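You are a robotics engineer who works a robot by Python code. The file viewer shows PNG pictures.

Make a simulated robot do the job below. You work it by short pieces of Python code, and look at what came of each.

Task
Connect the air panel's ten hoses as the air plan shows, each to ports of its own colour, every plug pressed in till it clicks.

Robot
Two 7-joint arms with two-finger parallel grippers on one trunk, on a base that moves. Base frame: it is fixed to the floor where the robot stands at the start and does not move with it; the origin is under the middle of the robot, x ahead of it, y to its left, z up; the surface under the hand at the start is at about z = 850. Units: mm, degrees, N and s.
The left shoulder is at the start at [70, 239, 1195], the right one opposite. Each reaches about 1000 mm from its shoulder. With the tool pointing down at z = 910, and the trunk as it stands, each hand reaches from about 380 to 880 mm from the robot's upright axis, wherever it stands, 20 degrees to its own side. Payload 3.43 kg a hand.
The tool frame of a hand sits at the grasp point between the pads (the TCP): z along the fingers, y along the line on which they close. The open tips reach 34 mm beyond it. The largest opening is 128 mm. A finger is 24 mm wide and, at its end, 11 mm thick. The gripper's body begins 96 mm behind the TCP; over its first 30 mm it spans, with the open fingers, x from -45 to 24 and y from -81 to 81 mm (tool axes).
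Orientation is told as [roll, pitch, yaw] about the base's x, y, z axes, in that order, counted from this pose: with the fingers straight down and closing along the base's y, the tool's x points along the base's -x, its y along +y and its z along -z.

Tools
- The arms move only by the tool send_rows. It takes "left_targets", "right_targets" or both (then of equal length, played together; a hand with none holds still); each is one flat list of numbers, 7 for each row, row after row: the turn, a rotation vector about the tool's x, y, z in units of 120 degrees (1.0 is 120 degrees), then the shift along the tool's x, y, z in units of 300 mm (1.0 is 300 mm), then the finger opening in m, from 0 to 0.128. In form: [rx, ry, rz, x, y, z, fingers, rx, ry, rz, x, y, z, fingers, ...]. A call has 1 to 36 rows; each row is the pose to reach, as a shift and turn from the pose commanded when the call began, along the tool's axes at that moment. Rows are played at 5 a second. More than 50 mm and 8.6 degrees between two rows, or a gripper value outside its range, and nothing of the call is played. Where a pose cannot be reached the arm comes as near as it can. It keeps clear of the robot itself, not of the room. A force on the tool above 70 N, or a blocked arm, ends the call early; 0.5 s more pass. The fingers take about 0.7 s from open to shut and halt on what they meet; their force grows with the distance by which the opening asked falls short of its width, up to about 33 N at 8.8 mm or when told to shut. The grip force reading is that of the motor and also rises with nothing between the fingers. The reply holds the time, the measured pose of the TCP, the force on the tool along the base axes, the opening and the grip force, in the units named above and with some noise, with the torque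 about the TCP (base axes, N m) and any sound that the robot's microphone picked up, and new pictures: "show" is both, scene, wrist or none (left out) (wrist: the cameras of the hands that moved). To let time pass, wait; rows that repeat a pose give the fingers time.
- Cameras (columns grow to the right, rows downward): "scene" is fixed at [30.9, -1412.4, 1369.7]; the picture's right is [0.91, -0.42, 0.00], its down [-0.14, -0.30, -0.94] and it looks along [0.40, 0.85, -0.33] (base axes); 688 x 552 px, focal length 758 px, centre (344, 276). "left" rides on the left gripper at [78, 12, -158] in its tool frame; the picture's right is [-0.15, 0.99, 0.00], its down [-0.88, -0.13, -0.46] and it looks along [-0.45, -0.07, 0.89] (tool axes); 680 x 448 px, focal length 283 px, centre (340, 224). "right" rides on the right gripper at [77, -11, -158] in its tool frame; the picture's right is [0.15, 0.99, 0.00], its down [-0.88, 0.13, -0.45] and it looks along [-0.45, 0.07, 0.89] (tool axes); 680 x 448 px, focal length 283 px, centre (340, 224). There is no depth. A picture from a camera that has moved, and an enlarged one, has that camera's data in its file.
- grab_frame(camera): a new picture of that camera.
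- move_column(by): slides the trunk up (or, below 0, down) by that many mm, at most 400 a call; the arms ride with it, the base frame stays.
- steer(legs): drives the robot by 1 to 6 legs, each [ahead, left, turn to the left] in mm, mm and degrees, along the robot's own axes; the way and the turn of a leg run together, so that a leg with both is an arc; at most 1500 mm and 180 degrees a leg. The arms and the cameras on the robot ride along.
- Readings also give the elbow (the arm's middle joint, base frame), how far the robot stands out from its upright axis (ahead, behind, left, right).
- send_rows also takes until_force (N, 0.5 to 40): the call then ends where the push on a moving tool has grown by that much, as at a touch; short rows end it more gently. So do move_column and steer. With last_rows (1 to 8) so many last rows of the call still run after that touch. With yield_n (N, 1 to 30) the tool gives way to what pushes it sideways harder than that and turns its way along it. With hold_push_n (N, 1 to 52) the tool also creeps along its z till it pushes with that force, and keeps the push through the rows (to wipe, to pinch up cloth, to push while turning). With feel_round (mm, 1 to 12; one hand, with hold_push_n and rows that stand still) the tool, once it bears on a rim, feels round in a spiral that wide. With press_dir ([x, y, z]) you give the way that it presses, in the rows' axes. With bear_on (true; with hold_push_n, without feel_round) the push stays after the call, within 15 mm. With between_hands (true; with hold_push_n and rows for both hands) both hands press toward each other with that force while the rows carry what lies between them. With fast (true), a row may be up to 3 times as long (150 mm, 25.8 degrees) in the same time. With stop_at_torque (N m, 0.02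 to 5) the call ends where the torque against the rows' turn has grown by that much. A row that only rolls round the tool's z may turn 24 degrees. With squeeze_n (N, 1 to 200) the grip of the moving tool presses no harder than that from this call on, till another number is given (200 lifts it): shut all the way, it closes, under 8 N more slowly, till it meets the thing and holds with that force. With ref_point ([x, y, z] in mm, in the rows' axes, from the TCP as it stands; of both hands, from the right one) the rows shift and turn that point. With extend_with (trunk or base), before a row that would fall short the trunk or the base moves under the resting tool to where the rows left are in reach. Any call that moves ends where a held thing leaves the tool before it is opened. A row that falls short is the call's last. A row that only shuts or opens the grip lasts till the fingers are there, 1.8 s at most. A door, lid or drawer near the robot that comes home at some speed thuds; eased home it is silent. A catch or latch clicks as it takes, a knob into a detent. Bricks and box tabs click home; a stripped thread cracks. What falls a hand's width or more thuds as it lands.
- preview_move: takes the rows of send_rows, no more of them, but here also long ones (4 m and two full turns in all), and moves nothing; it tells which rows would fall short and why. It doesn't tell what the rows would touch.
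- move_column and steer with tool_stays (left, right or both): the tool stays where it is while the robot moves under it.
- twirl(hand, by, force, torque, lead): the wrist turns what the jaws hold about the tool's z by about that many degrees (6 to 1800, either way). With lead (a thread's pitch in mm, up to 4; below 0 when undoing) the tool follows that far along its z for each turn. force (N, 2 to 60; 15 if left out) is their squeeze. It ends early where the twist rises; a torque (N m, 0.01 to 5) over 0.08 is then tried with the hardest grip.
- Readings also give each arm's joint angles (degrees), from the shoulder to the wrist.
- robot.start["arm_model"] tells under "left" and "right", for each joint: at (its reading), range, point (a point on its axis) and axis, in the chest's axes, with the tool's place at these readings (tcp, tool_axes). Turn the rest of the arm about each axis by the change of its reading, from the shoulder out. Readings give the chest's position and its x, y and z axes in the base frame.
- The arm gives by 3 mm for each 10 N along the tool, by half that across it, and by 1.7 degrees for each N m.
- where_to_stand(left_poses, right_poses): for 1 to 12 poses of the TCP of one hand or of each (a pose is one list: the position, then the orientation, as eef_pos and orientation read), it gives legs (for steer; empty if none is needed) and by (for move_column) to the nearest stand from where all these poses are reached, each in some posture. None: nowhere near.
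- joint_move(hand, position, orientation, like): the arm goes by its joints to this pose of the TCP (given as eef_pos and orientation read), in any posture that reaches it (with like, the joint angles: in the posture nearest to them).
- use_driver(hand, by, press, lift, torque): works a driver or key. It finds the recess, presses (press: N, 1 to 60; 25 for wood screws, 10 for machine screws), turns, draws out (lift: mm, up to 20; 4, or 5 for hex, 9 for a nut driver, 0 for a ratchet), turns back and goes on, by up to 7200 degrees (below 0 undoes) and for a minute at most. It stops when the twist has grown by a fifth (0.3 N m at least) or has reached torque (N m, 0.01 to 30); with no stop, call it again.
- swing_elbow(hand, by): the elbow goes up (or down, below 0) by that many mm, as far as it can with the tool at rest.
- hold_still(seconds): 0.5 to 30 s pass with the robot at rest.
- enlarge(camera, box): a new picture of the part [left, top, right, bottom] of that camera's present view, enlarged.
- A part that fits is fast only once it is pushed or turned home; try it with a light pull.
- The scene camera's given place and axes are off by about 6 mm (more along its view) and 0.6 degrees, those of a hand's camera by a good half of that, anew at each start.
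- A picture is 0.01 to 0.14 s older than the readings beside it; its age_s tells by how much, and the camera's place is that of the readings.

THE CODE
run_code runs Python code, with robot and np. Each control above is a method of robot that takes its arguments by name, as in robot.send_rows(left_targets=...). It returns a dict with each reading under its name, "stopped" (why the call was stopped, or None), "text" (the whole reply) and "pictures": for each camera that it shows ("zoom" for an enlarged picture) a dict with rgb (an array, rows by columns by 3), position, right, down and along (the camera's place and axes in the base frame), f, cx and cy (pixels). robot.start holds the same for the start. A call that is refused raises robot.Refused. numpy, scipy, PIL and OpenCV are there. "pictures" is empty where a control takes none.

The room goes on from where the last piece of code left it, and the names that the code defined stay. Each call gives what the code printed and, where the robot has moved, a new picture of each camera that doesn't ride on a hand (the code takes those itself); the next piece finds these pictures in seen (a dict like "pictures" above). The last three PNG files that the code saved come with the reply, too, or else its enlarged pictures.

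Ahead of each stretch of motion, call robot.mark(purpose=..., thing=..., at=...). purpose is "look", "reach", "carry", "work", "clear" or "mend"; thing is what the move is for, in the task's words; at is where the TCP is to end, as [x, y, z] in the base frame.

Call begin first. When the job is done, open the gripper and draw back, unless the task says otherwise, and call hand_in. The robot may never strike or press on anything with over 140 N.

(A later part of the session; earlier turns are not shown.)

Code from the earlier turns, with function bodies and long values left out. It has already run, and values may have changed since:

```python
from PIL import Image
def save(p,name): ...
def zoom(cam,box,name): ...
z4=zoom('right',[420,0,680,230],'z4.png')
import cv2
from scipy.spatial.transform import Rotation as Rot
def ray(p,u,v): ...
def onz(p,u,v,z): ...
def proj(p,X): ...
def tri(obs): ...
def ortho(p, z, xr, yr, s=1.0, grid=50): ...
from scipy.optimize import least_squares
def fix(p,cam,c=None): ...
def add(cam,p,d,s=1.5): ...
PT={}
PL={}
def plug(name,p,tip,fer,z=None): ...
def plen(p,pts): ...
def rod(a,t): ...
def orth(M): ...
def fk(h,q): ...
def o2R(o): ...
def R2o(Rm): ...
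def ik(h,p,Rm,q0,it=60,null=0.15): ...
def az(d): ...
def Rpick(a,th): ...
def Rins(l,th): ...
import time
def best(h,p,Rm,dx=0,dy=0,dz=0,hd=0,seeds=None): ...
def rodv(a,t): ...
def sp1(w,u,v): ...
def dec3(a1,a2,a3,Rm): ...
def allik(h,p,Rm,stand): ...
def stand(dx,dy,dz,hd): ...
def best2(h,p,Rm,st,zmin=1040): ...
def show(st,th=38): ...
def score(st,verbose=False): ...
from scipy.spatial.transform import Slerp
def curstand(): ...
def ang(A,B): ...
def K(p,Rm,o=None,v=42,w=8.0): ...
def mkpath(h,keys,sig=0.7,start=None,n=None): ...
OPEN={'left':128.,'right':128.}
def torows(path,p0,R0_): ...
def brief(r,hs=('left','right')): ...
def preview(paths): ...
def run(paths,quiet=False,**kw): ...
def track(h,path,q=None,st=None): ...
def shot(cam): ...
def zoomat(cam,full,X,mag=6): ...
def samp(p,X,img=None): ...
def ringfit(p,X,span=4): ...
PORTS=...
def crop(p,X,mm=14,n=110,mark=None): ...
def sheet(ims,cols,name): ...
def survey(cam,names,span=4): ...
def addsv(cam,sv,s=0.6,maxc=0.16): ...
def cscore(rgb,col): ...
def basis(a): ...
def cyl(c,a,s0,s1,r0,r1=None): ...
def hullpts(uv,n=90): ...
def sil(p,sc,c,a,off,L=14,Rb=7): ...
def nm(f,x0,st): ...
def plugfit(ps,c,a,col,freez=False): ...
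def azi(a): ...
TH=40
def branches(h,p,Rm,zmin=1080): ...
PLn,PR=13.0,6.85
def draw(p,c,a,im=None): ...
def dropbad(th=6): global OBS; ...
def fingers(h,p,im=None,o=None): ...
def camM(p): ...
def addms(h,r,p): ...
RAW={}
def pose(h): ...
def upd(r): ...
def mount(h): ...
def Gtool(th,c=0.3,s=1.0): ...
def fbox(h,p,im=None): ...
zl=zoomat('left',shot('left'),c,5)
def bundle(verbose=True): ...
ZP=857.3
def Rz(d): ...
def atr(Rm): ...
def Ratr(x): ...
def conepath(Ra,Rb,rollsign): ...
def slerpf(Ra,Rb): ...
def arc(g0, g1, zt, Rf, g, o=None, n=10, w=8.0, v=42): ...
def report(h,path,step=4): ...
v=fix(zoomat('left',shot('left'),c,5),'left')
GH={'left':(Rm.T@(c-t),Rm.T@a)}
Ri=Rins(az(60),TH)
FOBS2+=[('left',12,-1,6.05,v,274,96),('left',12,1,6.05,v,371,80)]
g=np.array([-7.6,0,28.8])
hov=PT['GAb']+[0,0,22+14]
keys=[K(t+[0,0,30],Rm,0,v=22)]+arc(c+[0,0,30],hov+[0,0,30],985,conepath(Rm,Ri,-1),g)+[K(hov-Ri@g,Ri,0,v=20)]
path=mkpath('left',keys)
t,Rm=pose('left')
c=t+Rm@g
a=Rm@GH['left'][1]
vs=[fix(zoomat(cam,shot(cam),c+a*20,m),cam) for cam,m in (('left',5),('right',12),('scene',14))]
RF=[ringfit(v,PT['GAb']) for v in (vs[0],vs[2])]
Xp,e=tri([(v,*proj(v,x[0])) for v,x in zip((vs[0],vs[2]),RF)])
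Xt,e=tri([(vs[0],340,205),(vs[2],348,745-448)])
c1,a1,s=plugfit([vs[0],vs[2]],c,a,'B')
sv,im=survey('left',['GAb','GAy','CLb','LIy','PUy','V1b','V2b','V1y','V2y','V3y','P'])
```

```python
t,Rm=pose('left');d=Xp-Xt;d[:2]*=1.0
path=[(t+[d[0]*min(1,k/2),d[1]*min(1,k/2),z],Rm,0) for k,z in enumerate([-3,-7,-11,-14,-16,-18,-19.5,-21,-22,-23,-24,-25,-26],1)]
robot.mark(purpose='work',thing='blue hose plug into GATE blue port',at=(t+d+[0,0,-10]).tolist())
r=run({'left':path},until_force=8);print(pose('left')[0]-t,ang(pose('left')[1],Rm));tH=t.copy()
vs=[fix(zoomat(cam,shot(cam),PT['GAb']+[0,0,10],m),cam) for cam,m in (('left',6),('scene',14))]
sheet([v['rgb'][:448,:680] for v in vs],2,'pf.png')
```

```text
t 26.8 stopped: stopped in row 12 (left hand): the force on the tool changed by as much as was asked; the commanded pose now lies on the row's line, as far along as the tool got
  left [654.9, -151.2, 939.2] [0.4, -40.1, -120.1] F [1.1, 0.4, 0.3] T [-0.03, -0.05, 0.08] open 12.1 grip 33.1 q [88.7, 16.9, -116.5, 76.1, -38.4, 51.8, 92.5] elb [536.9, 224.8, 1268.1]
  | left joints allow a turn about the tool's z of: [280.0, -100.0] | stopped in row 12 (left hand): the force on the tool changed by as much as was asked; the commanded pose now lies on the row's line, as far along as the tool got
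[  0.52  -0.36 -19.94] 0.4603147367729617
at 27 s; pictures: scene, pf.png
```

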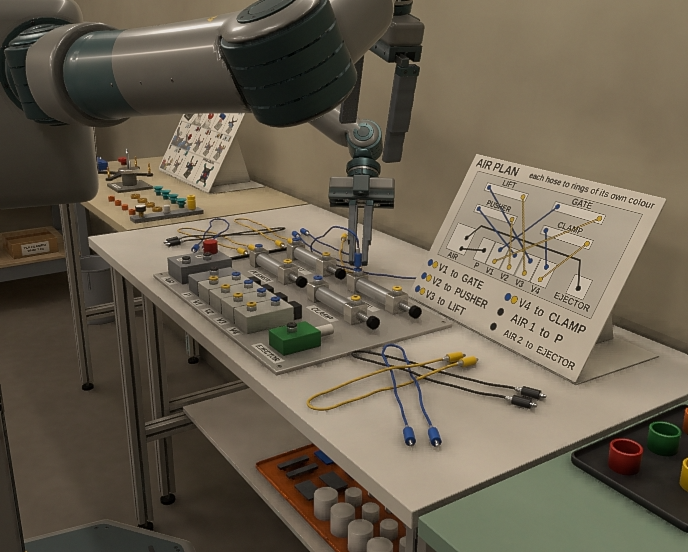

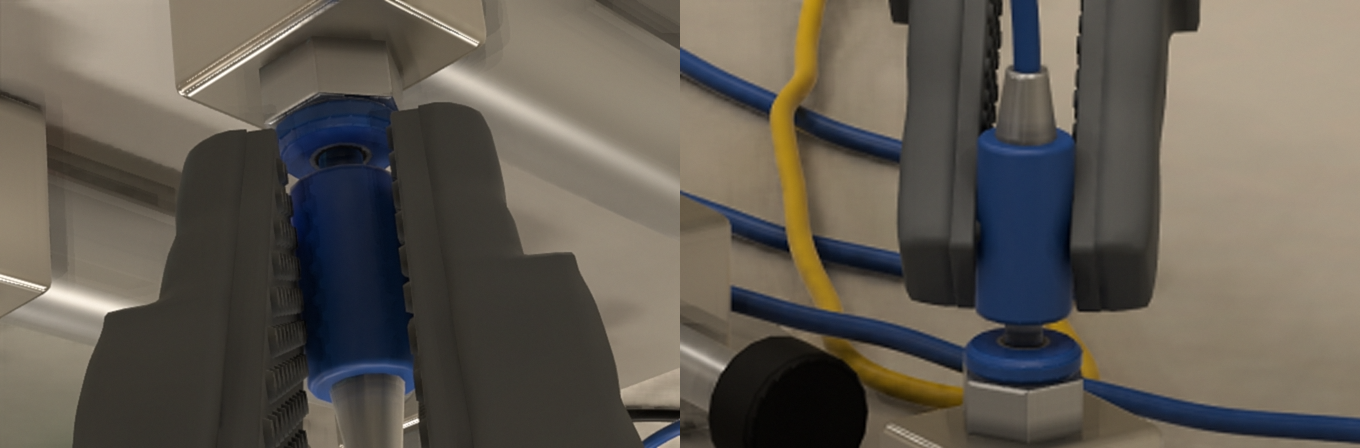

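```python
t,Rm=pose('left');l=az(60)
path=[(t+[0,0,-z]-l*0.12*z,Rm,0) for z in np.arange(1.5,13.6,1.5)]
r=run({'left':path},until_force=28);print(pose('left')[0]-tH,ang(pose('left')[1],Rm));print(r['text'])
vs=[fix(zoomat(cam,shot(cam),PT['GAb']+[0,0,10],m),cam) for cam,m in (('left',6),('scene',14))]
sheet([v['rgb'][:448,:680] for v in vs],2,'pf.png')
```

```text
t 28.8 stopped: None
  left [654.0, -150.6, 933.4] [0.4, -40.8, -120.4] F [0.2, 6.0, 17.6] T [-0.19, 0.21, -0.03] open 12.1 grip 33.0 q [87.7, 16.7, -116.1, 75.0, -38.2, 52.1, 91.6] elb [536.2, 224.2, 1260.4]
  | left joints allow a turn about the tool's z of: [280.0, -100.0] | heard: snap
[ -1.07   0.06 -23.32] 0.5878416549309992
time: 28.8
left_eef_pos: [654.0, -150.6, 933.4]
left_orientation: [0.4, -40.8, -120.4]
left_force: [0.2, 6.0, 17.6]
left_wrist_torque: [-0.19, 0.21, -0.03]
left_opening: 12.1
left_grip_force: 33.0
left_joint angles: [87.7, 16.7, -116.1, 75.0, -38.2, 52.1, 91.6]
left_elbow: [536.2, 224.2, 1260.4]
right_eef_pos: [508.3, -472.9, 1234.6]
right_orientation: [14.0, -0.2, 0.3]
right_force: [0.1, -0.1, -0.6]
right_wrist_torque: [-0.03, 0.02, -0.01]
right_opening: 128.0
right_grip_force: 0.0
right_joint angles: [100.8, 71.4, -73.5, 117.7, -64.8, 100.5, -127.9]
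right_elbow: [277.8, -747.2, 1330.3]
left joints allow a turn about the tool's z of: [280.0, -100.0]
trunk travel left (down, up): [-773.0, 167.0]
robot x, y, heading: [49.7, -108.2, -0.2]
stands out: [742.0, 299.0, 420.0, 714.0]
chest position: [53.9, -111.0, 1291.9]
chest axes: [[1.0, -0.0021, -0.0028], [0.0021, 1.0, 0.0007], [0.0028, -0.0007, 1.0]]
heard: snap
at 29 s; pictures: scene, pf.png
```

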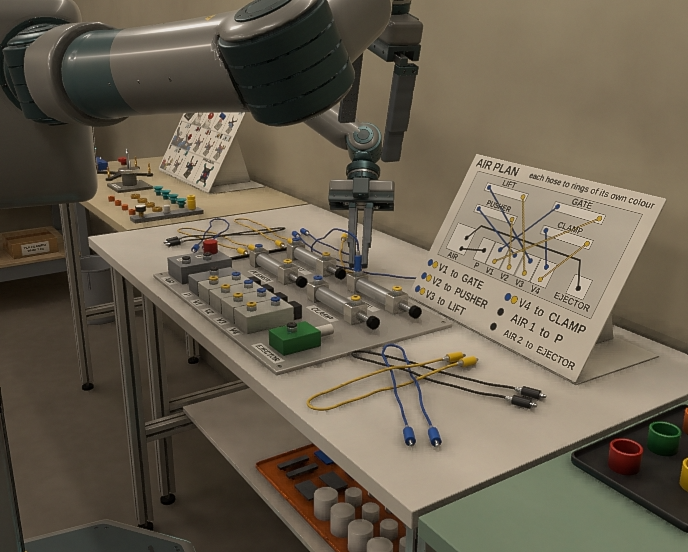

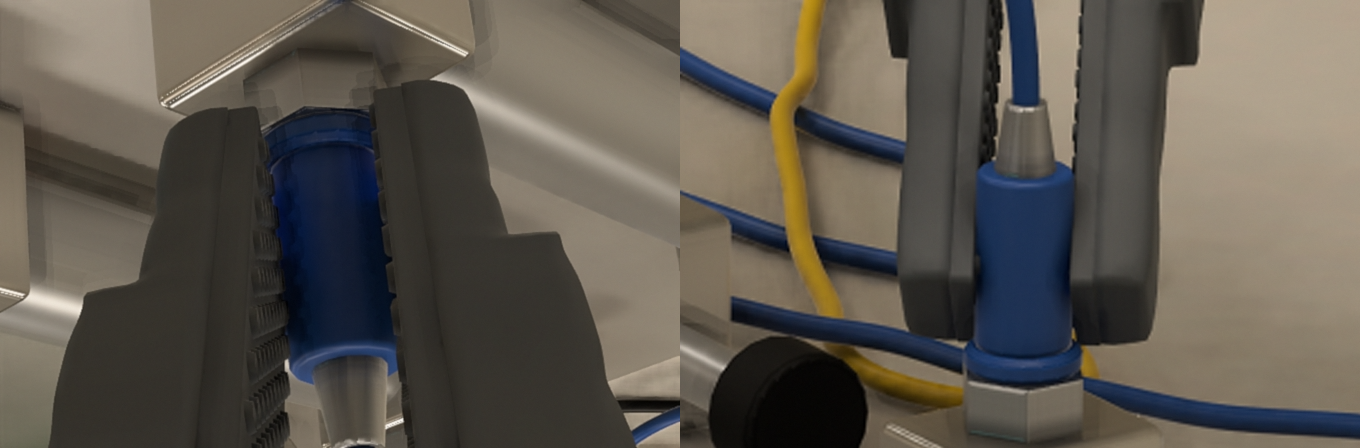

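```python
t,Rm=pose('left')
robot.mark(purpose='work',thing='light pull on the plug in GATE blue',at=t.tolist())
r=run({'left':[(t+[0,0,z]+l*1.5*min(1,z/8),Rm,0) for z in (4,8,11,12,12)]});print(pose('left')[0]-tH)
c,a=np.array([815,-180,ZP]),az(-50)
v=fix(zoomat('right',shot('right'),c,6),'right');save(v,'pf.png')
print(onz(v,340,224,ZP))
```

```text
t 29.9 stopped: None
  left [655.0, -152.2, 934.8] [0.2, -39.7, -120.0] F [2.6, 0.9, -6.3] T [0.11, -0.17, 0.04] open 12.1 grip 32.6 q [88.7, 16.6, -116.9, 76.2, -39.0, 51.3, 92.9] elb [540.0, 225.0, 1269.5]
  | left joints allow a turn about the tool's z of: [280.0, -100.0]
[ -1.31  -1.58 -24.05]
[ 814.87 -179.65  857.3 ]
at 30 s; pictures: scene, pf.png
```

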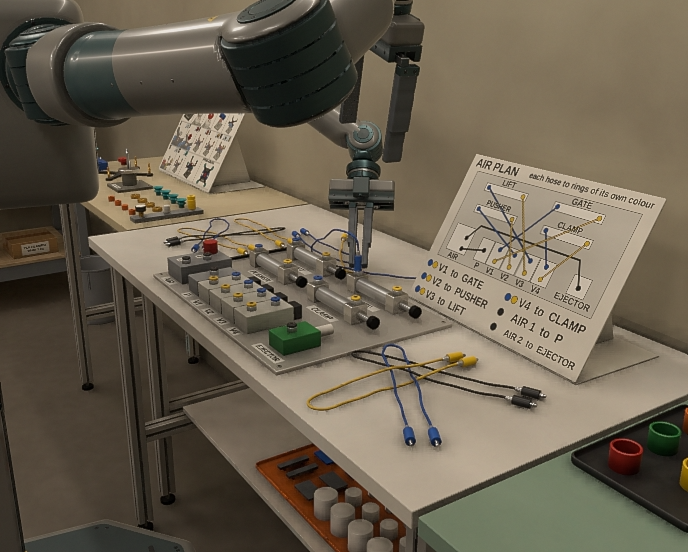

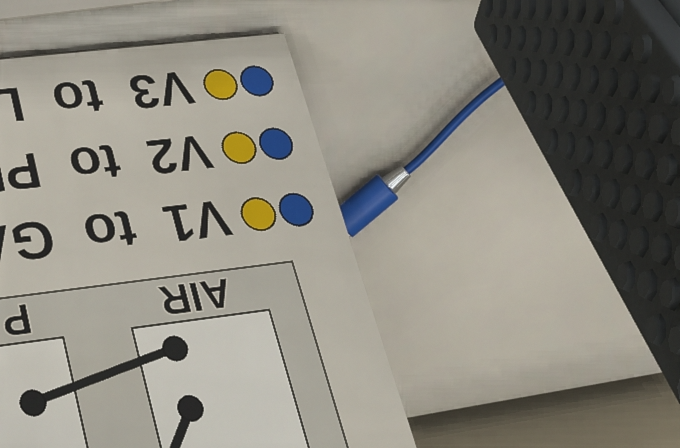

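```python
f_=onz(v,409,172,ZP);b_=onz(v,348,220,ZP);a=(b_-f_)/np.linalg.norm(b_-f_);c=f_+a*22;print(c,azi(a));PL['B3b']=(c,a)
DONE=['GAb']
def letgo(h,back=80,o=26,drop=3,flat=0.0):
    t,Rm=pose(h);t=t+[0,0,-drop];u=-Rm[:,2]+flat*Rm[:,0]
    return [(t,Rm,o)],(t,Rm,o),[K(t+u*back*0.3,Rm,o,v=18),K(t+u*back,Rm,o,v=35)]
def pregrasp(c,a,th):
    Rm=Rpick(a,th);pg=c-Rm@Gtool(th);return pg,pg-a*12+[0,0,28],Rm
h='left';first,st,keys=letgo(h,85)
pg,pre,Rp=pregrasp(c,a,TH);g=Gtool(TH);Rm=st[1]
keys+=arc(keys[-1]['p']+Rm@g,pre+Rp@g+[0,0,45]-a*15,1010,conepath(Rm,Rp,1),g,30)+[K(pre,Rp,30,v=25)]
path=first+mkpath(h,keys,start=st);report(h,path)
print(np.array([p+R_@g for p,R_,o in path])[::2].round())
```

```text
[ 804.71 -168.84  857.3 ] -42.7
rows 26 max err 0.0 min margin 22 min elbow z 1107 end q [  62.   24.  -84.   89. -142.   40.   37.]
every row is in reach
[[ 642. -173.  911.]
 [ 649. -161.  929.]
 [ 667. -132.  971.]
 [ 678. -128.  991.]
 [ 691. -131. 1001.]
 [ 706. -134. 1007.]
 [ 722. -137. 1010.]
 [ 738. -141. 1009.]
 [ 753. -144. 1003.]
 [ 767. -147.  989.]
 [ 778. -149.  962.]
 [ 787. -153.  922.]
 [ 795. -160.  888.]]
at 30 s; pictures: scene
```

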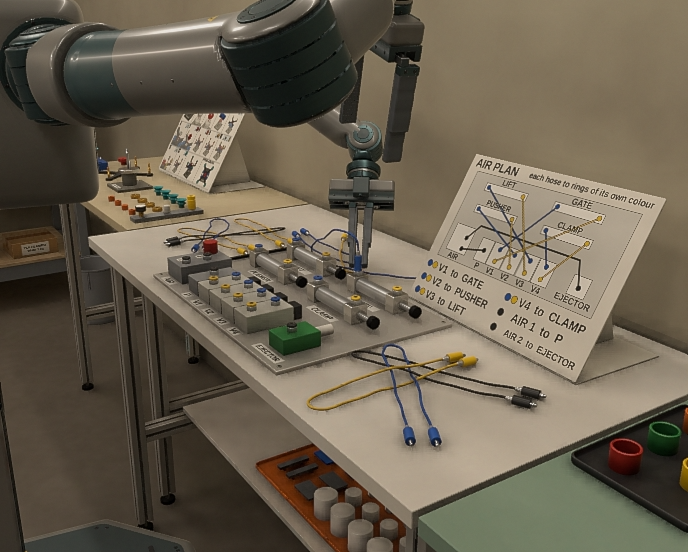

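```python
first,st,keys=letgo(h,85);ag=az(-57)
pg,pre,Rp=pregrasp(c,ag,TH)
keys+=arc(keys[-1]['p']+Rm@g,pre+Rp@g+[0,0,45]-ag*15,1010,conepath(Rm,Rp,1),g,34)+[K(pre,Rp,34,v=25)]
path=first+mkpath(h,keys,start=st);report(h,path)
robot.mark(purpose='reach',thing='second plug of the GATE blue hose',at=pg.tolist())
r=run({h:path})
def lookplug(h,n,col,mag=4,others=True):
    c,a=PL[n];t,Rm=pose(h);v=fix(zoomat(h,shot(h),c,mag),h);c2,a2,s=plugfit([v],c,a,col)
    print(n,'was',c,azi(a),'now',c2,azi(a2),'score',round(s,2));PL[n]=(c2,a2)
    sheet([draw(v,c2,a2),shot(h)['rgb']],2,'pf.png');return c2,a2
c,a=lookplug(h,'B3b','B')
zoom('scene',[270,180,440,316],'z1.png');
```

```text
rows 27 max err 0.0 min margin 33 min elbow z 1125 end q [  65.   25.  -85.   82. -113.   31.    2.]
every row is in reach
t 36.1 stopped: None
  left [786.9, -141.6, 911.8] [0.9, 50.0, 123.8] F [-0.1, -0.1, 0.2] T [-0.03, 0.0, 0.01] open 33.3 grip 0.1 q [79.4, 23.4, -108.9, 82.8, -112.3, 16.6, 18.2] elb [514.9, 269.8, 1206.3]
  | left joints allow a turn about the tool's z of: [250.0, -220.0]
B3b was [ 804.71 -168.84  857.3 ] -42.7 now [ 806.9  -169.85  857.3 ] -40.3 score 0.61
at 36 s; pictures: scene, pf.png, z1.png
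```

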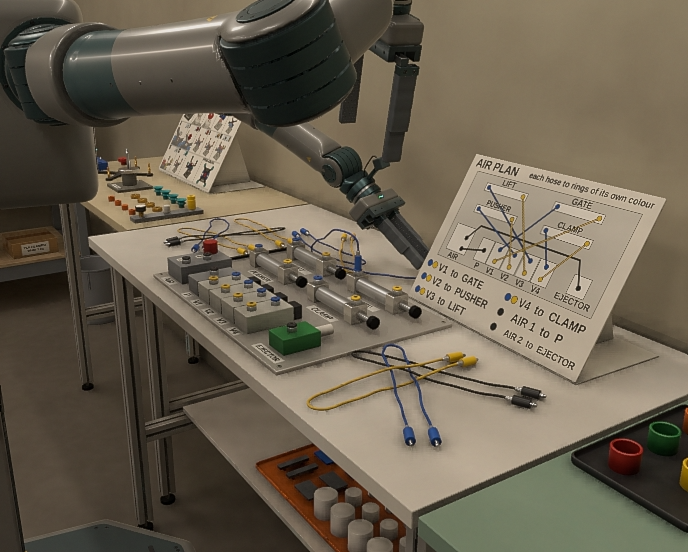

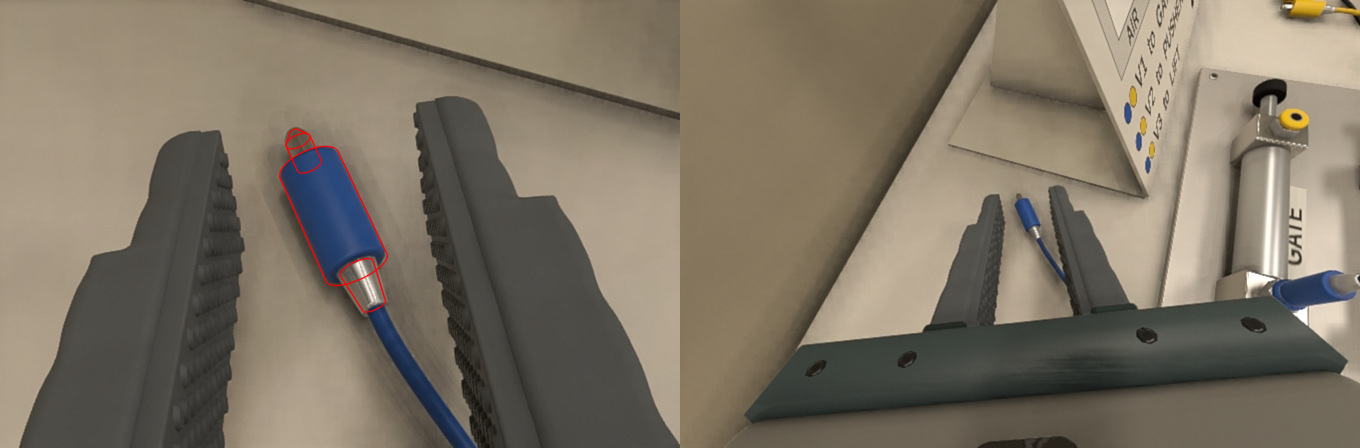

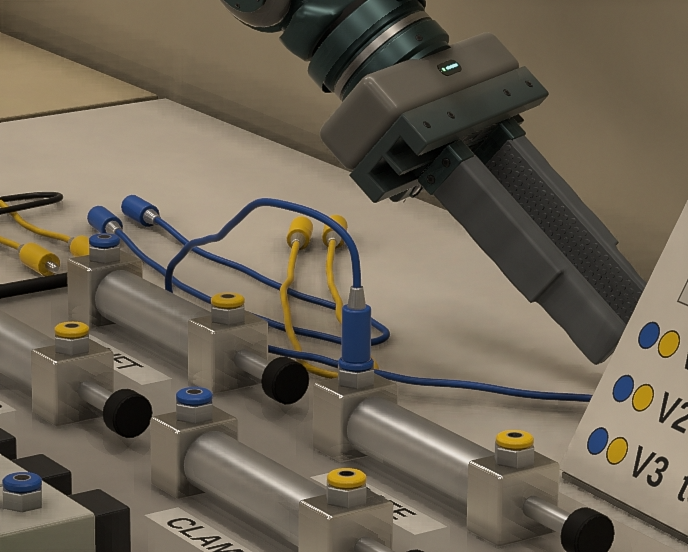

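```python
def descend(h,c,a,th,o,lat=0,show=True):
    Rm=Rpick(a,th);pg=c-Rm@Gtool(th)+Rm[:,1]*lat;t0=pose(h)[0];zt=t0[2]-pg[2]
    path=mkpath(h,[K(pg+[0,0,min(16,zt-4)],Rm,o,v=9,w=3),K(pg+[0,0,4],Rm,o,v=5)],sig=0.35)+[(pg+[0,0,z],Rm,o) for z in np.arange(2.5,-5.1,-1.25)]
    r=run({h:path},until_force=3,quiet=True);t,Rm=pose(h);print('down: stopped' if r['stopped'] else 'down: NO TOUCH',t-pg,'F',r[h+'_force'],'C1 z',round((t+Rm@[-12,0,34])[2],1))
    return r
def inhand(h,c,a,col,th):
    t,Rm=pose(h);zc=(t+Rm@[-12,0,34])[2]+PR-0.1
    v=fix(zoomat(h,shot(h),c,5),h);c2,a2,s=plugfit([v],np.r_[c[:2],zc],a,col);g=Rm.T@(c2-t);print('in tool',g,Rm.T@a2,'score',round(s,2));g[1]=0
    GH[h]=(g,np.array([np.sin(np.radians(th)),0,np.cos(np.radians(th))]));return draw(v,c2,a2)
def close(h,im=None,lat=0):
    t,Rm=pose(h);r=run({h:[(t+[0,0,0.3]+Rm[:,1]*lat,Rm,0)]*2},quiet=True);print('closed',r[h+'_opening'],r[h+'_grip_force'],r[h+'_force'])
    t,Rm=pose(h);g,a=GH[h];v=fix(zoomat(h,shot(h),t+Rm@g,5),h);sheet(([im] if im is not None else [])+[draw(v,t+Rm@g,Rm@a)],2,'pf.png')
descend(h,c,az(-52),TH,27)
im=inhand(h,c,a,'B',TH);close(h,im)
```

```text
down: stopped [ 0.86  0.22 -1.09] F [-0.9, 0.1, -0.2] C1 z 849.7
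in tool [-5.99  0.02 30.67] [ 0.63 -0.21  0.75] score 0.7
closed 13.1 33.6 [1.1, -0.2, -0.3]
at 40 s; pictures: scene, pf.png
```

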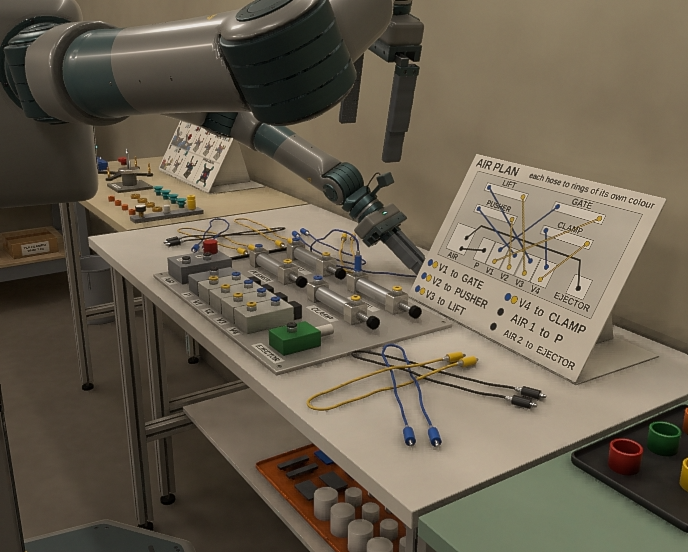

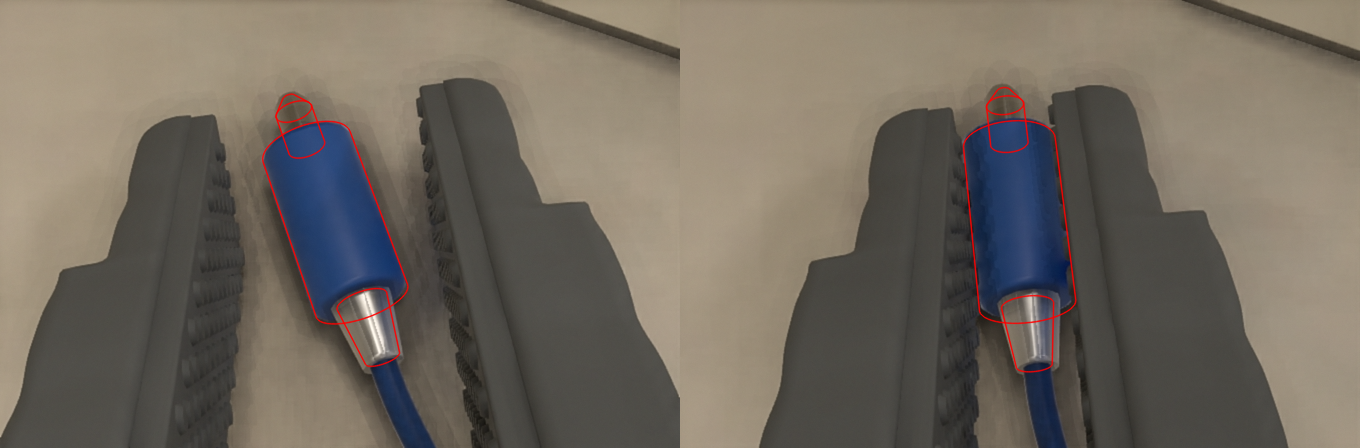

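```python
def turnf(Ra,Rb,sign): return slerpf(Ra,Rb) if ang(Ra,Rb)<150 else conepath(Ra,Rb,sign)
def carry(h,port,ld,zt,sign,lift=30,above=35,via=None,gap=13):
    g,at=GH[h];th=np.degrees(np.arctan2(at[0],at[2]));t,Rm=pose(h);c=t+Rm@g;Ri=Rins(az(ld),th);hov=PT[port]+[0,0,23+gap];Rf=turnf(Rm,Ri,sign)
    keys=[K(t+[0,0,lift],Rm,0,v=22)]
    if via is None: keys+=arc(c+[0,0,lift],hov+[0,0,above],zt,Rf,g)
    else: keys+=viakeys([c+[0,0,lift]]+list(via)+[hov+[0,0,above]],Rf,g)
    return mkpath(h,keys+[K(hov-Ri@g,Ri,0,v=20)])
from scipy.interpolate import CubicSpline,PchipInterpolator
def viakeys(pts,Rf,g,o=None,n=14,v=42,tr=(0,1)):
    pts=np.array(pts,float);s=np.r_[0,np.cumsum(np.linalg.norm(np.diff(pts,axis=0),axis=1))];s/=s[-1];f=PchipInterpolator(s,pts);ks=[]
    for t in np.linspace(0,1,n+1)[1:]:
        Rm=Rf(float(np.clip((t-tr[0])/(tr[1]-tr[0]),0,1)));ks.append(K(f(t)-Rm@g,Rm,o,v=v))
    return ks
def pnp(h,port,maxd=330):
    full=shot(h);ns=[n for n in PORTS if n not in DONE and np.linalg.norm(PT[n]-full['position'])<maxd+200]
    sv,ims=survey(h,ns,span=3);sv=[o for o in sv if o[3]<(0.06 if o[0] in('A1','A2','P','EJ') else 0.045) and np.linalg.norm(o[4])<6]
    zs=[fix(o[1],h) for o in sv];P0=PT[port]
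    def res(x):
        Rd=Rot.from_rotvec(np.radians(x[3:])).as_matrix()
        return np.r_[np.concatenate([(proj(z,P0+Rd@(PT[o[0]]-P0)+x[:3])-o[2])/(0.7 if o[0]==port else 1.2) for z,o in zip(zs,sv)]),x[:3]/1.5,x[3:]/0.12]
    s=least_squares(res,np.zeros(6),loss='soft_l1');print('pnp',[o[0] for o in sv],s.x,'rms',round(np.sqrt((s.fun[:-6]**2).mean()),2))
    return s.x[:3]   # where the port seems to be for this hand, less PT
def hoverlook(h,port):
    e=pnp(h,port);t,Rm=pose(h);g,at=GH[h];c=t+Rm@g;a=Rm@at;tip=c+a*23;d=PT[port]+e-tip;print('port - tip',d,'axis',a)
    oh='left' if h=='right' else 'right';ims=[]
    for cam,m in ((h,5),('scene',12),(oh,10)):
        full=shot(cam);v=fix(zoomat(cam,full,tip+[0,0,2],m),cam);sh=0*e if cam==h else -e;im=draw(v,c+sh,a)
        cv2.drawMarker(im,tuple(np.round(proj(v,PT[port]+e+sh)-.5).astype(int).tolist()),(0,255,0),cv2.MARKER_CROSS,14,1);y0=(im.shape[0]-448)//2;ims.append(im[y0:y0+448,:680])
    sheet(ims+[shot(h)['rgb']],2,'pf.png');return d
path=carry(h,'V1b',30,1025,-1,lift=45);report(h,path)
robot.mark(purpose='carry',thing='blue hose plug to V1 blue port',at=path[-1][0].tolist())
r=run({h:path});d=hoverlook(h,'V1b')
```

```text
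rows 21 max err 0.0 min margin 32 min elbow z 1159 end q [ 74.  31. -94. 110. -68.  71. 102.]
every row is in reach
t 44.7 stopped: None
  left [442.4, -85.6, 957.4] [0.2, -40.0, -150.1] F [-0.1, -0.1, -0.3] T [-0.03, -0.02, -0.02] open 13.0 grip 33.8 q [79.2, 30.0, -100.7, 110.8, -64.8, 66.1, 100.5] elb [499.4, 317.7, 1217.1]
  | left joints allow a turn about the tool's z of: [280.0, -110.0]
pnp ['A1', 'A2', 'P', 'V1y', 'V2y', 'V4y', 'V1b', 'V2b', 'V3b', 'V4b', 'CLb'] [-1.16  0.26  0.2   0.   -0.06  0.03] rms 3.66
port - tip [  0.57   1.12 -13.05] axis [ 0. -0. -1.]
at 45 s; pictures: scene, pf.png
```

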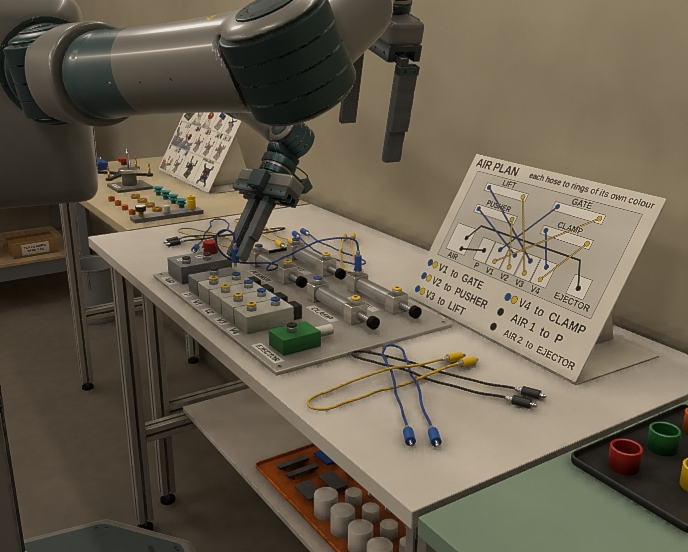

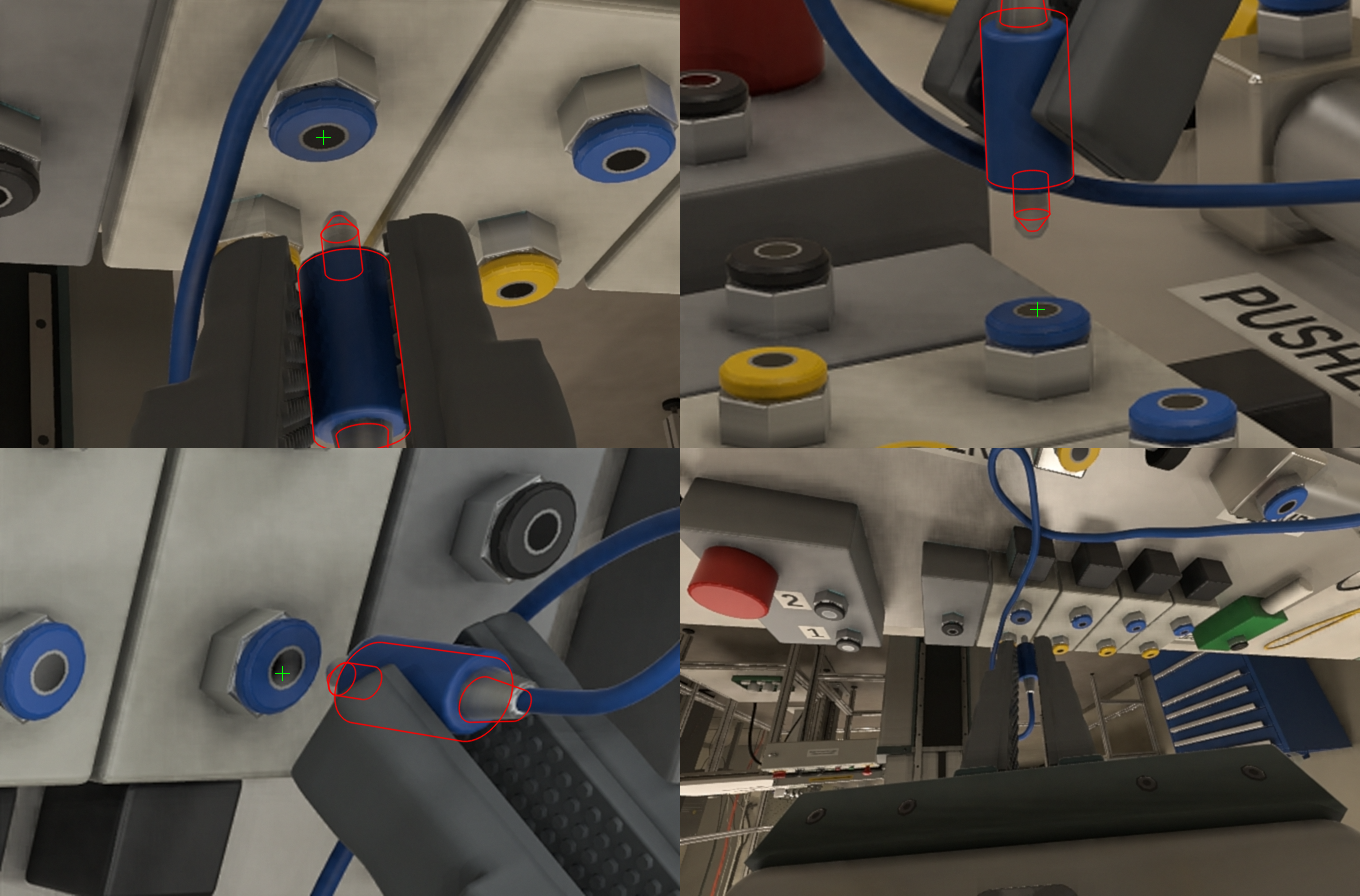

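```python
def press(h,port,d,name,over=8.5):
    t,Rm=pose(h);gap=-d[2];dd=np.array([d[0],d[1],0]);seat=gap+9.5
    zs=list(np.linspace(0,gap-1,max(2,int(np.ceil((gap-1)/4.5)))+1)[1:])+list(np.linspace(gap-1,seat+over,8)[1:])
    path=[(t+dd*min(1,k/2)+[0,0,-z],Rm,0) for k,z in enumerate(zs,1)]
    robot.mark(purpose='work',thing=name,at=(t+dd+[0,0,-seat]).tolist())
    r=run({h:path},until_force=30,quiet=True);t1=pose(h)[0];heard=[l for l in r['text'].split('\n') if l.startswith('heard')]
    print('press: stopped',r['stopped'],'sank',round(t[2]-t1[2],1),'of',round(seat,1),'F',r[h+'_force'],heard)
    ok=any('snap' in s or 'click' in s for s in heard)
    if ok and not r['stopped']:
        up=over+2.5
        r=run({h:[(t1+[0,0,z],pose(h)[1],0) for z in (up*.4,up*.8,up,up)]},quiet=True);print('pull: F',r[h+'_force'],'rose',round(pose(h)[0][2]-t1[2],1),[l for l in r['text'].split('\n') if l.startswith('heard')])
        DONE.append(port)
    ims=[]
    for cam,m in ((h,6),('scene',12)):
        v=zoomat(cam,shot(cam),PT[port]+[0,0,10],m);y0=(v['rgb'].shape[0]-448)//2;ims.append(v['rgb'][y0:y0+448,:680])
    sheet(ims,2,'pf.png');return ok
press(h,'V1b',d,'blue hose plug into V1 blue port')
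zoom('scene',[180,200,400,376],'z1.png');zoom('right',[380,20,680,260],'z2.png');
```

```text
press: stopped None sank 21.6 of 22.5 F [-1.6, 3.9, 25.1] ['heard: snap']
pull: F [2.1, -0.5, -3.5] rose 0.6 []
at 48 s; pictures: scene, pf.png, z1.png, z2.png
```

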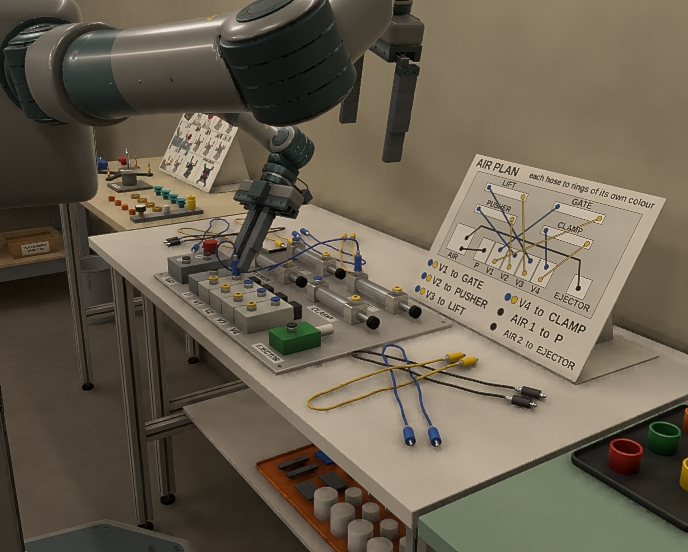

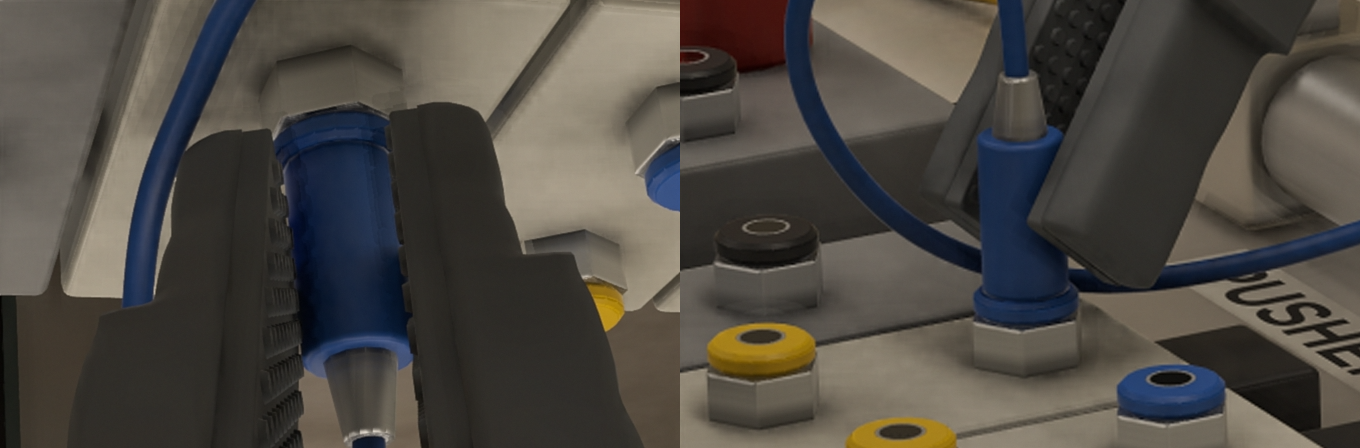

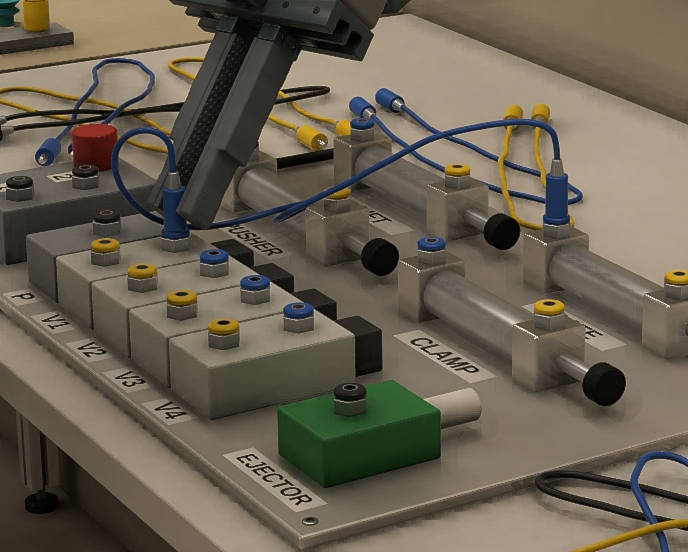

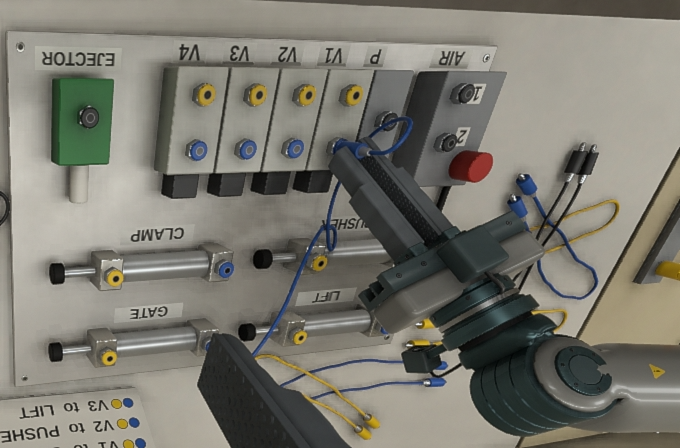

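```python
def refit(n,col,cam,mag=6,z=None):
    c,a=PL[n];v=fix(zoomat(cam,shot(cam),c,mag),cam);c2,a2,s=plugfit([v],np.r_[c[:2],ZP if z is None else z],a,col);print(n,cam,c2,azi(a2),round(s,2));PL[n]=(c2,a2);return v
# start pictures, with the refined camera fit
for n in ('B2a','B2b'):
    c,a=PL[n];c,a,s=plugfit([fix(z4,'right')],np.r_[c[:2],ZP],a,'B');PL[n]=(c,a);print(n,c,azi(a),s)
def reach(h,n,th,zt=1010,o=32,sign=1,back=85,aa=None,via=None,release=True,tr=(0,1),above=45):
    c,a=PL[n];a=a if aa is None else az(aa);pg,pre,Rp=pregrasp(c,a,th);g=Gtool(th)
    if release: first,st,keys=letgo(h,back,drop=2);g0=keys[-1]['p']+st[1]@g
    else: first,st,keys=[],(*pose(h),OPEN[h]),[];g0=st[0]+st[1]@g
    g1=pre+Rp@g+[0,0,above]-a*15;Rf=turnf(st[1],Rp,sign)
    keys+=(arc(g0,g1,zt,Rf,g,o) if via is None else viakeys([g0]+list(via)+[g1],Rf,g,o,tr=tr))+[K(pre,Rp,o,v=25)]
    return first+mkpath(h,keys,start=st),pg
TH=36;path,pg=reach(h,'B2a',TH,zt=1020);report(h,path)
for q,e,m,P in track(h,path)[::4]: print(np.round(q),np.round(P[3]),np.round(P[5]))
```

```text
B2a [679.1  242.97 857.3 ] 87.5 0.3703383505344391
B2b [707.87 257.26 857.3 ] 92.8 0.35890650749206543
rows 22 max err 0.0 min margin 10 min elbow z 1195 end q [  85.   22. -123.   85. -114.  105.  158.]
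every row is in reach
[  76.   30. -100.  109.  -67.   66.   99.] [ 496.  310. 1196.] [ 573.   -9. 1115.]
[ 81.  33. -95. 106. -62.  75.  98.] [ 494.  328. 1230.] [ 613.   15. 1181.]
[  96.   33. -102.  111.  -72.   82.  121.] [ 495.  334. 1325.] [ 601.   18. 1268.]
[ 104.   31. -113.  108.  -84.   91.  137.] [ 495.  318. 1375.] [ 616.   20. 1271.]
[ 100.   24. -124.   98. -100.  100.  152.] [ 520.  274. 1342.] [ 652.   12. 1173.]
[  86.   21. -124.   85. -113.  104.  158.] [ 528.  253. 1248.] [ 669.   18. 1050.]
at 48 s; pictures: scene
```

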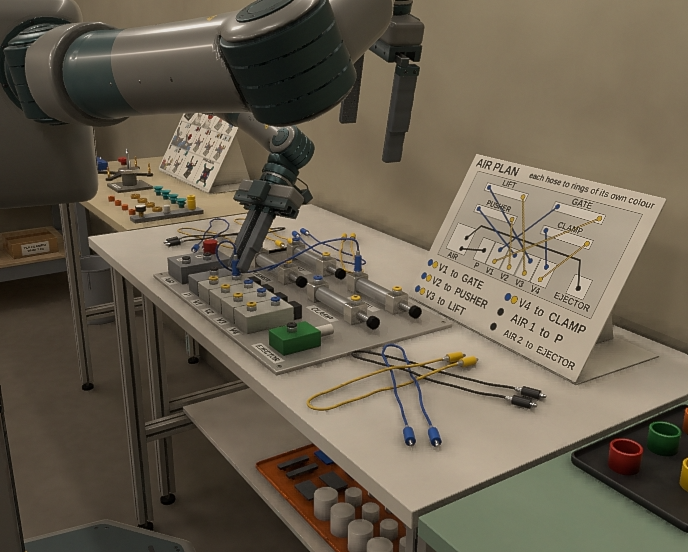

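```python
TH=38;path,pg=reach(h,'B2a',TH,zt=1010)
txt=preview({h:path+[(pg+[0,0,-3],path[-1][1],20)]});print(txt)
if txt.startswith('every'):
    robot.mark(purpose='reach',thing='plug of blue hose for V3',at=pg.tolist())
    r=run({h:path});c,a=lookplug(h,'B2a','B')
    zoom('scene',[180,200,400,376],'z1.png');zoom('right',[380,20,680,260],'z2.png');
```

```text
every row is in reach
t 52.8 stopped: None
  left [677.5, 210.5, 909.9] [-0.3, 51.9, -92.6] F [0.2, -0.1, 0.2] T [0.02, 0.03, -0.04] open 31.6 grip 0.0 q [89.9, 19.6, -130.8, 86.6, -107.7, 97.5, 160.3] elb [531.7, 245.5, 1277.1]
  | left joints allow a turn about the tool's z of: [330.0, -10.0]
B2a was [679.1  242.97 857.3 ] 87.5 now [679.15 243.27 857.3 ] 87.8 score 0.61
at 53 s; pictures: scene, pf.png, z1.png, z2.png
```

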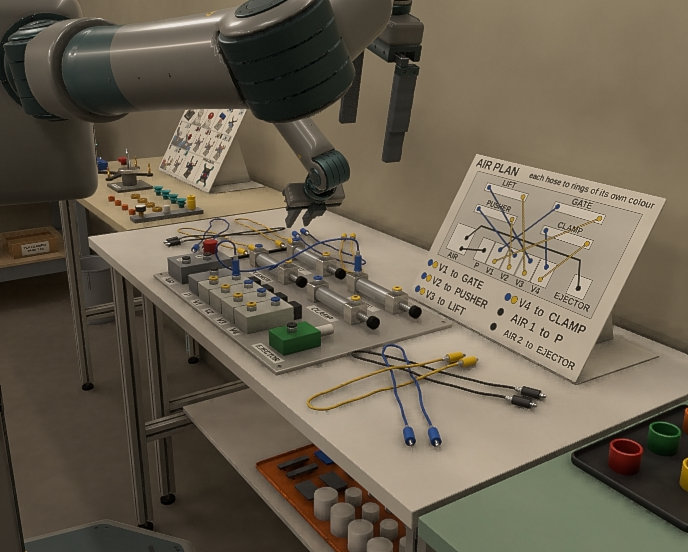

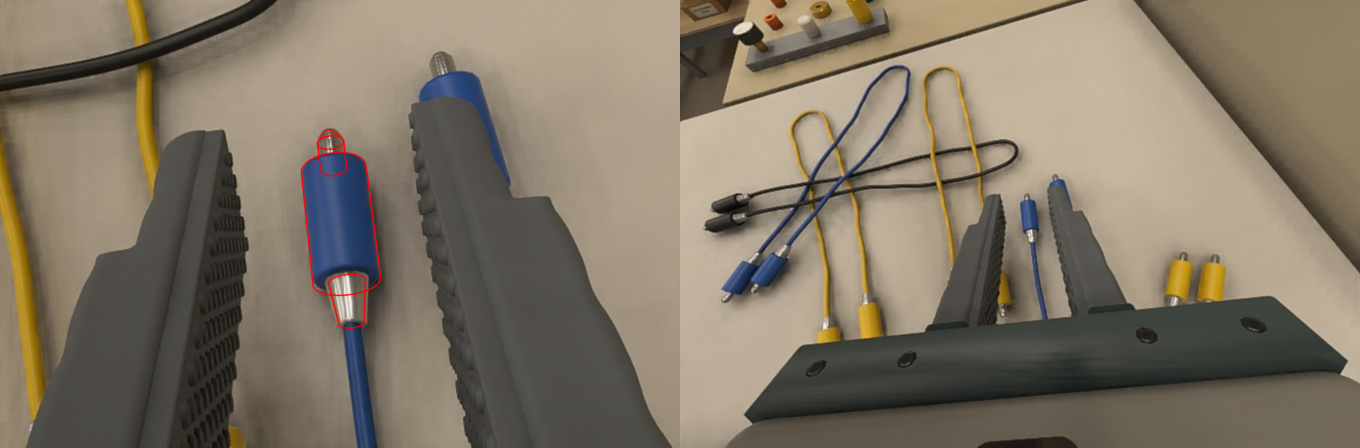

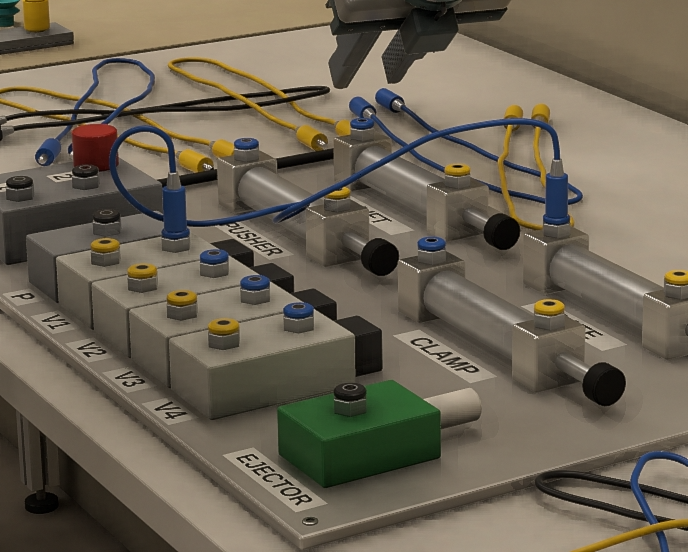

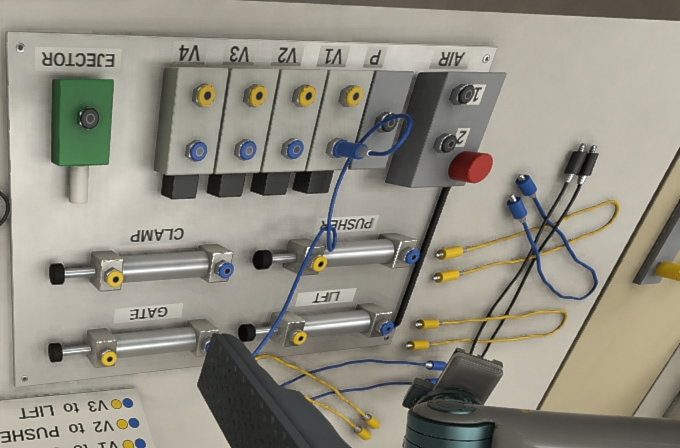

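```python
descend(h,c,a,TH,20,lat=-1.2)
im=inhand(h,c,a,'B',TH);close(h,im,lat=1.0)
```

```text
down: stopped [ 1.08 -2.17 -1.07] F [-0.6, -1.4, 0.2] C1 z 849.8
in tool [-5.73  1.47 31.09] [ 0.61 -0.01  0.79] score 0.7
closed 12.5 32.5 [0.0, 0.0, 1.5]
at 57 s; pictures: scene, pf.png
```

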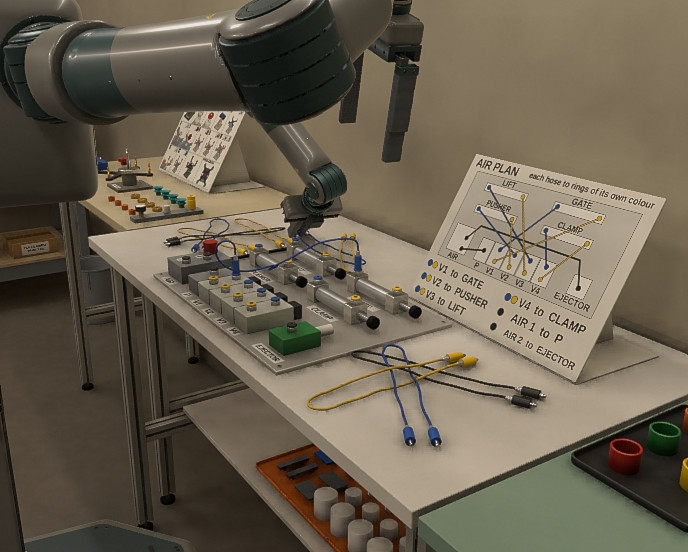

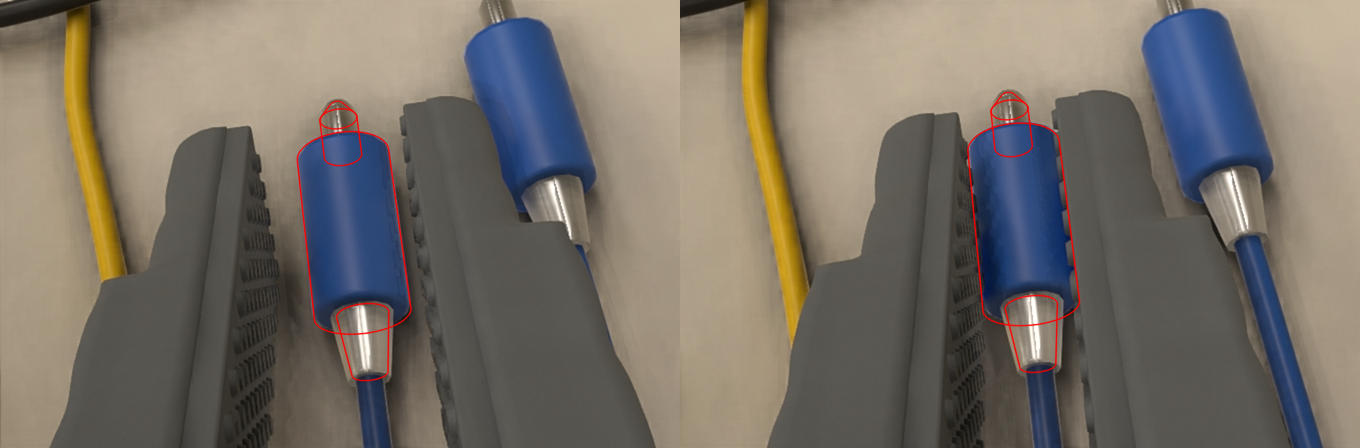

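```python
def overview():
    zoom('scene',[150,190,430,414],'z1.png');zoom('right',[300,10,680,260],'z2.png')
path=carry(h,'V3b',30,1055,-1,lift=40);report(h,path)
robot.mark(purpose='carry',thing='blue hose plug to V3 blue port',at=path[-1][0].tolist())
r=run({h:path});d=hoverlook(h,'V3b');overview()
```

```text
rows 20 max err 0.0 min margin 10 min elbow z 1200 end q [ 78.  16. -97. 100. -67.  68. 106.]
every row is in reach
t 60.9 stopped: None
  left [460.8, -184.9, 961.5] [0.2, -38.1, -149.6] F [-0.3, -0.4, -0.2] T [0.02, 0.0, -0.02] open 12.5 grip 33.0 q [74.2, 17.0, -92.2, 101.6, -70.6, 71.4, 108.7] elb [523.5, 219.8, 1179.5]
  | left joints allow a turn about the tool's z of: [280.0, -120.0]
pnp ['P', 'V2y', 'V4y', 'V2b', 'V3b', 'V4b', 'EJ', 'CLb', 'CLy'] [-0.59 -0.27  1.03  0.03 -0.07 -0.14] rms 0.16
port - tip [ -2.63  -2.2  -15.79] axis [-0. -0. -1.]
at 61 s; pictures: scene, pf.png, z1.png, z2.png
```

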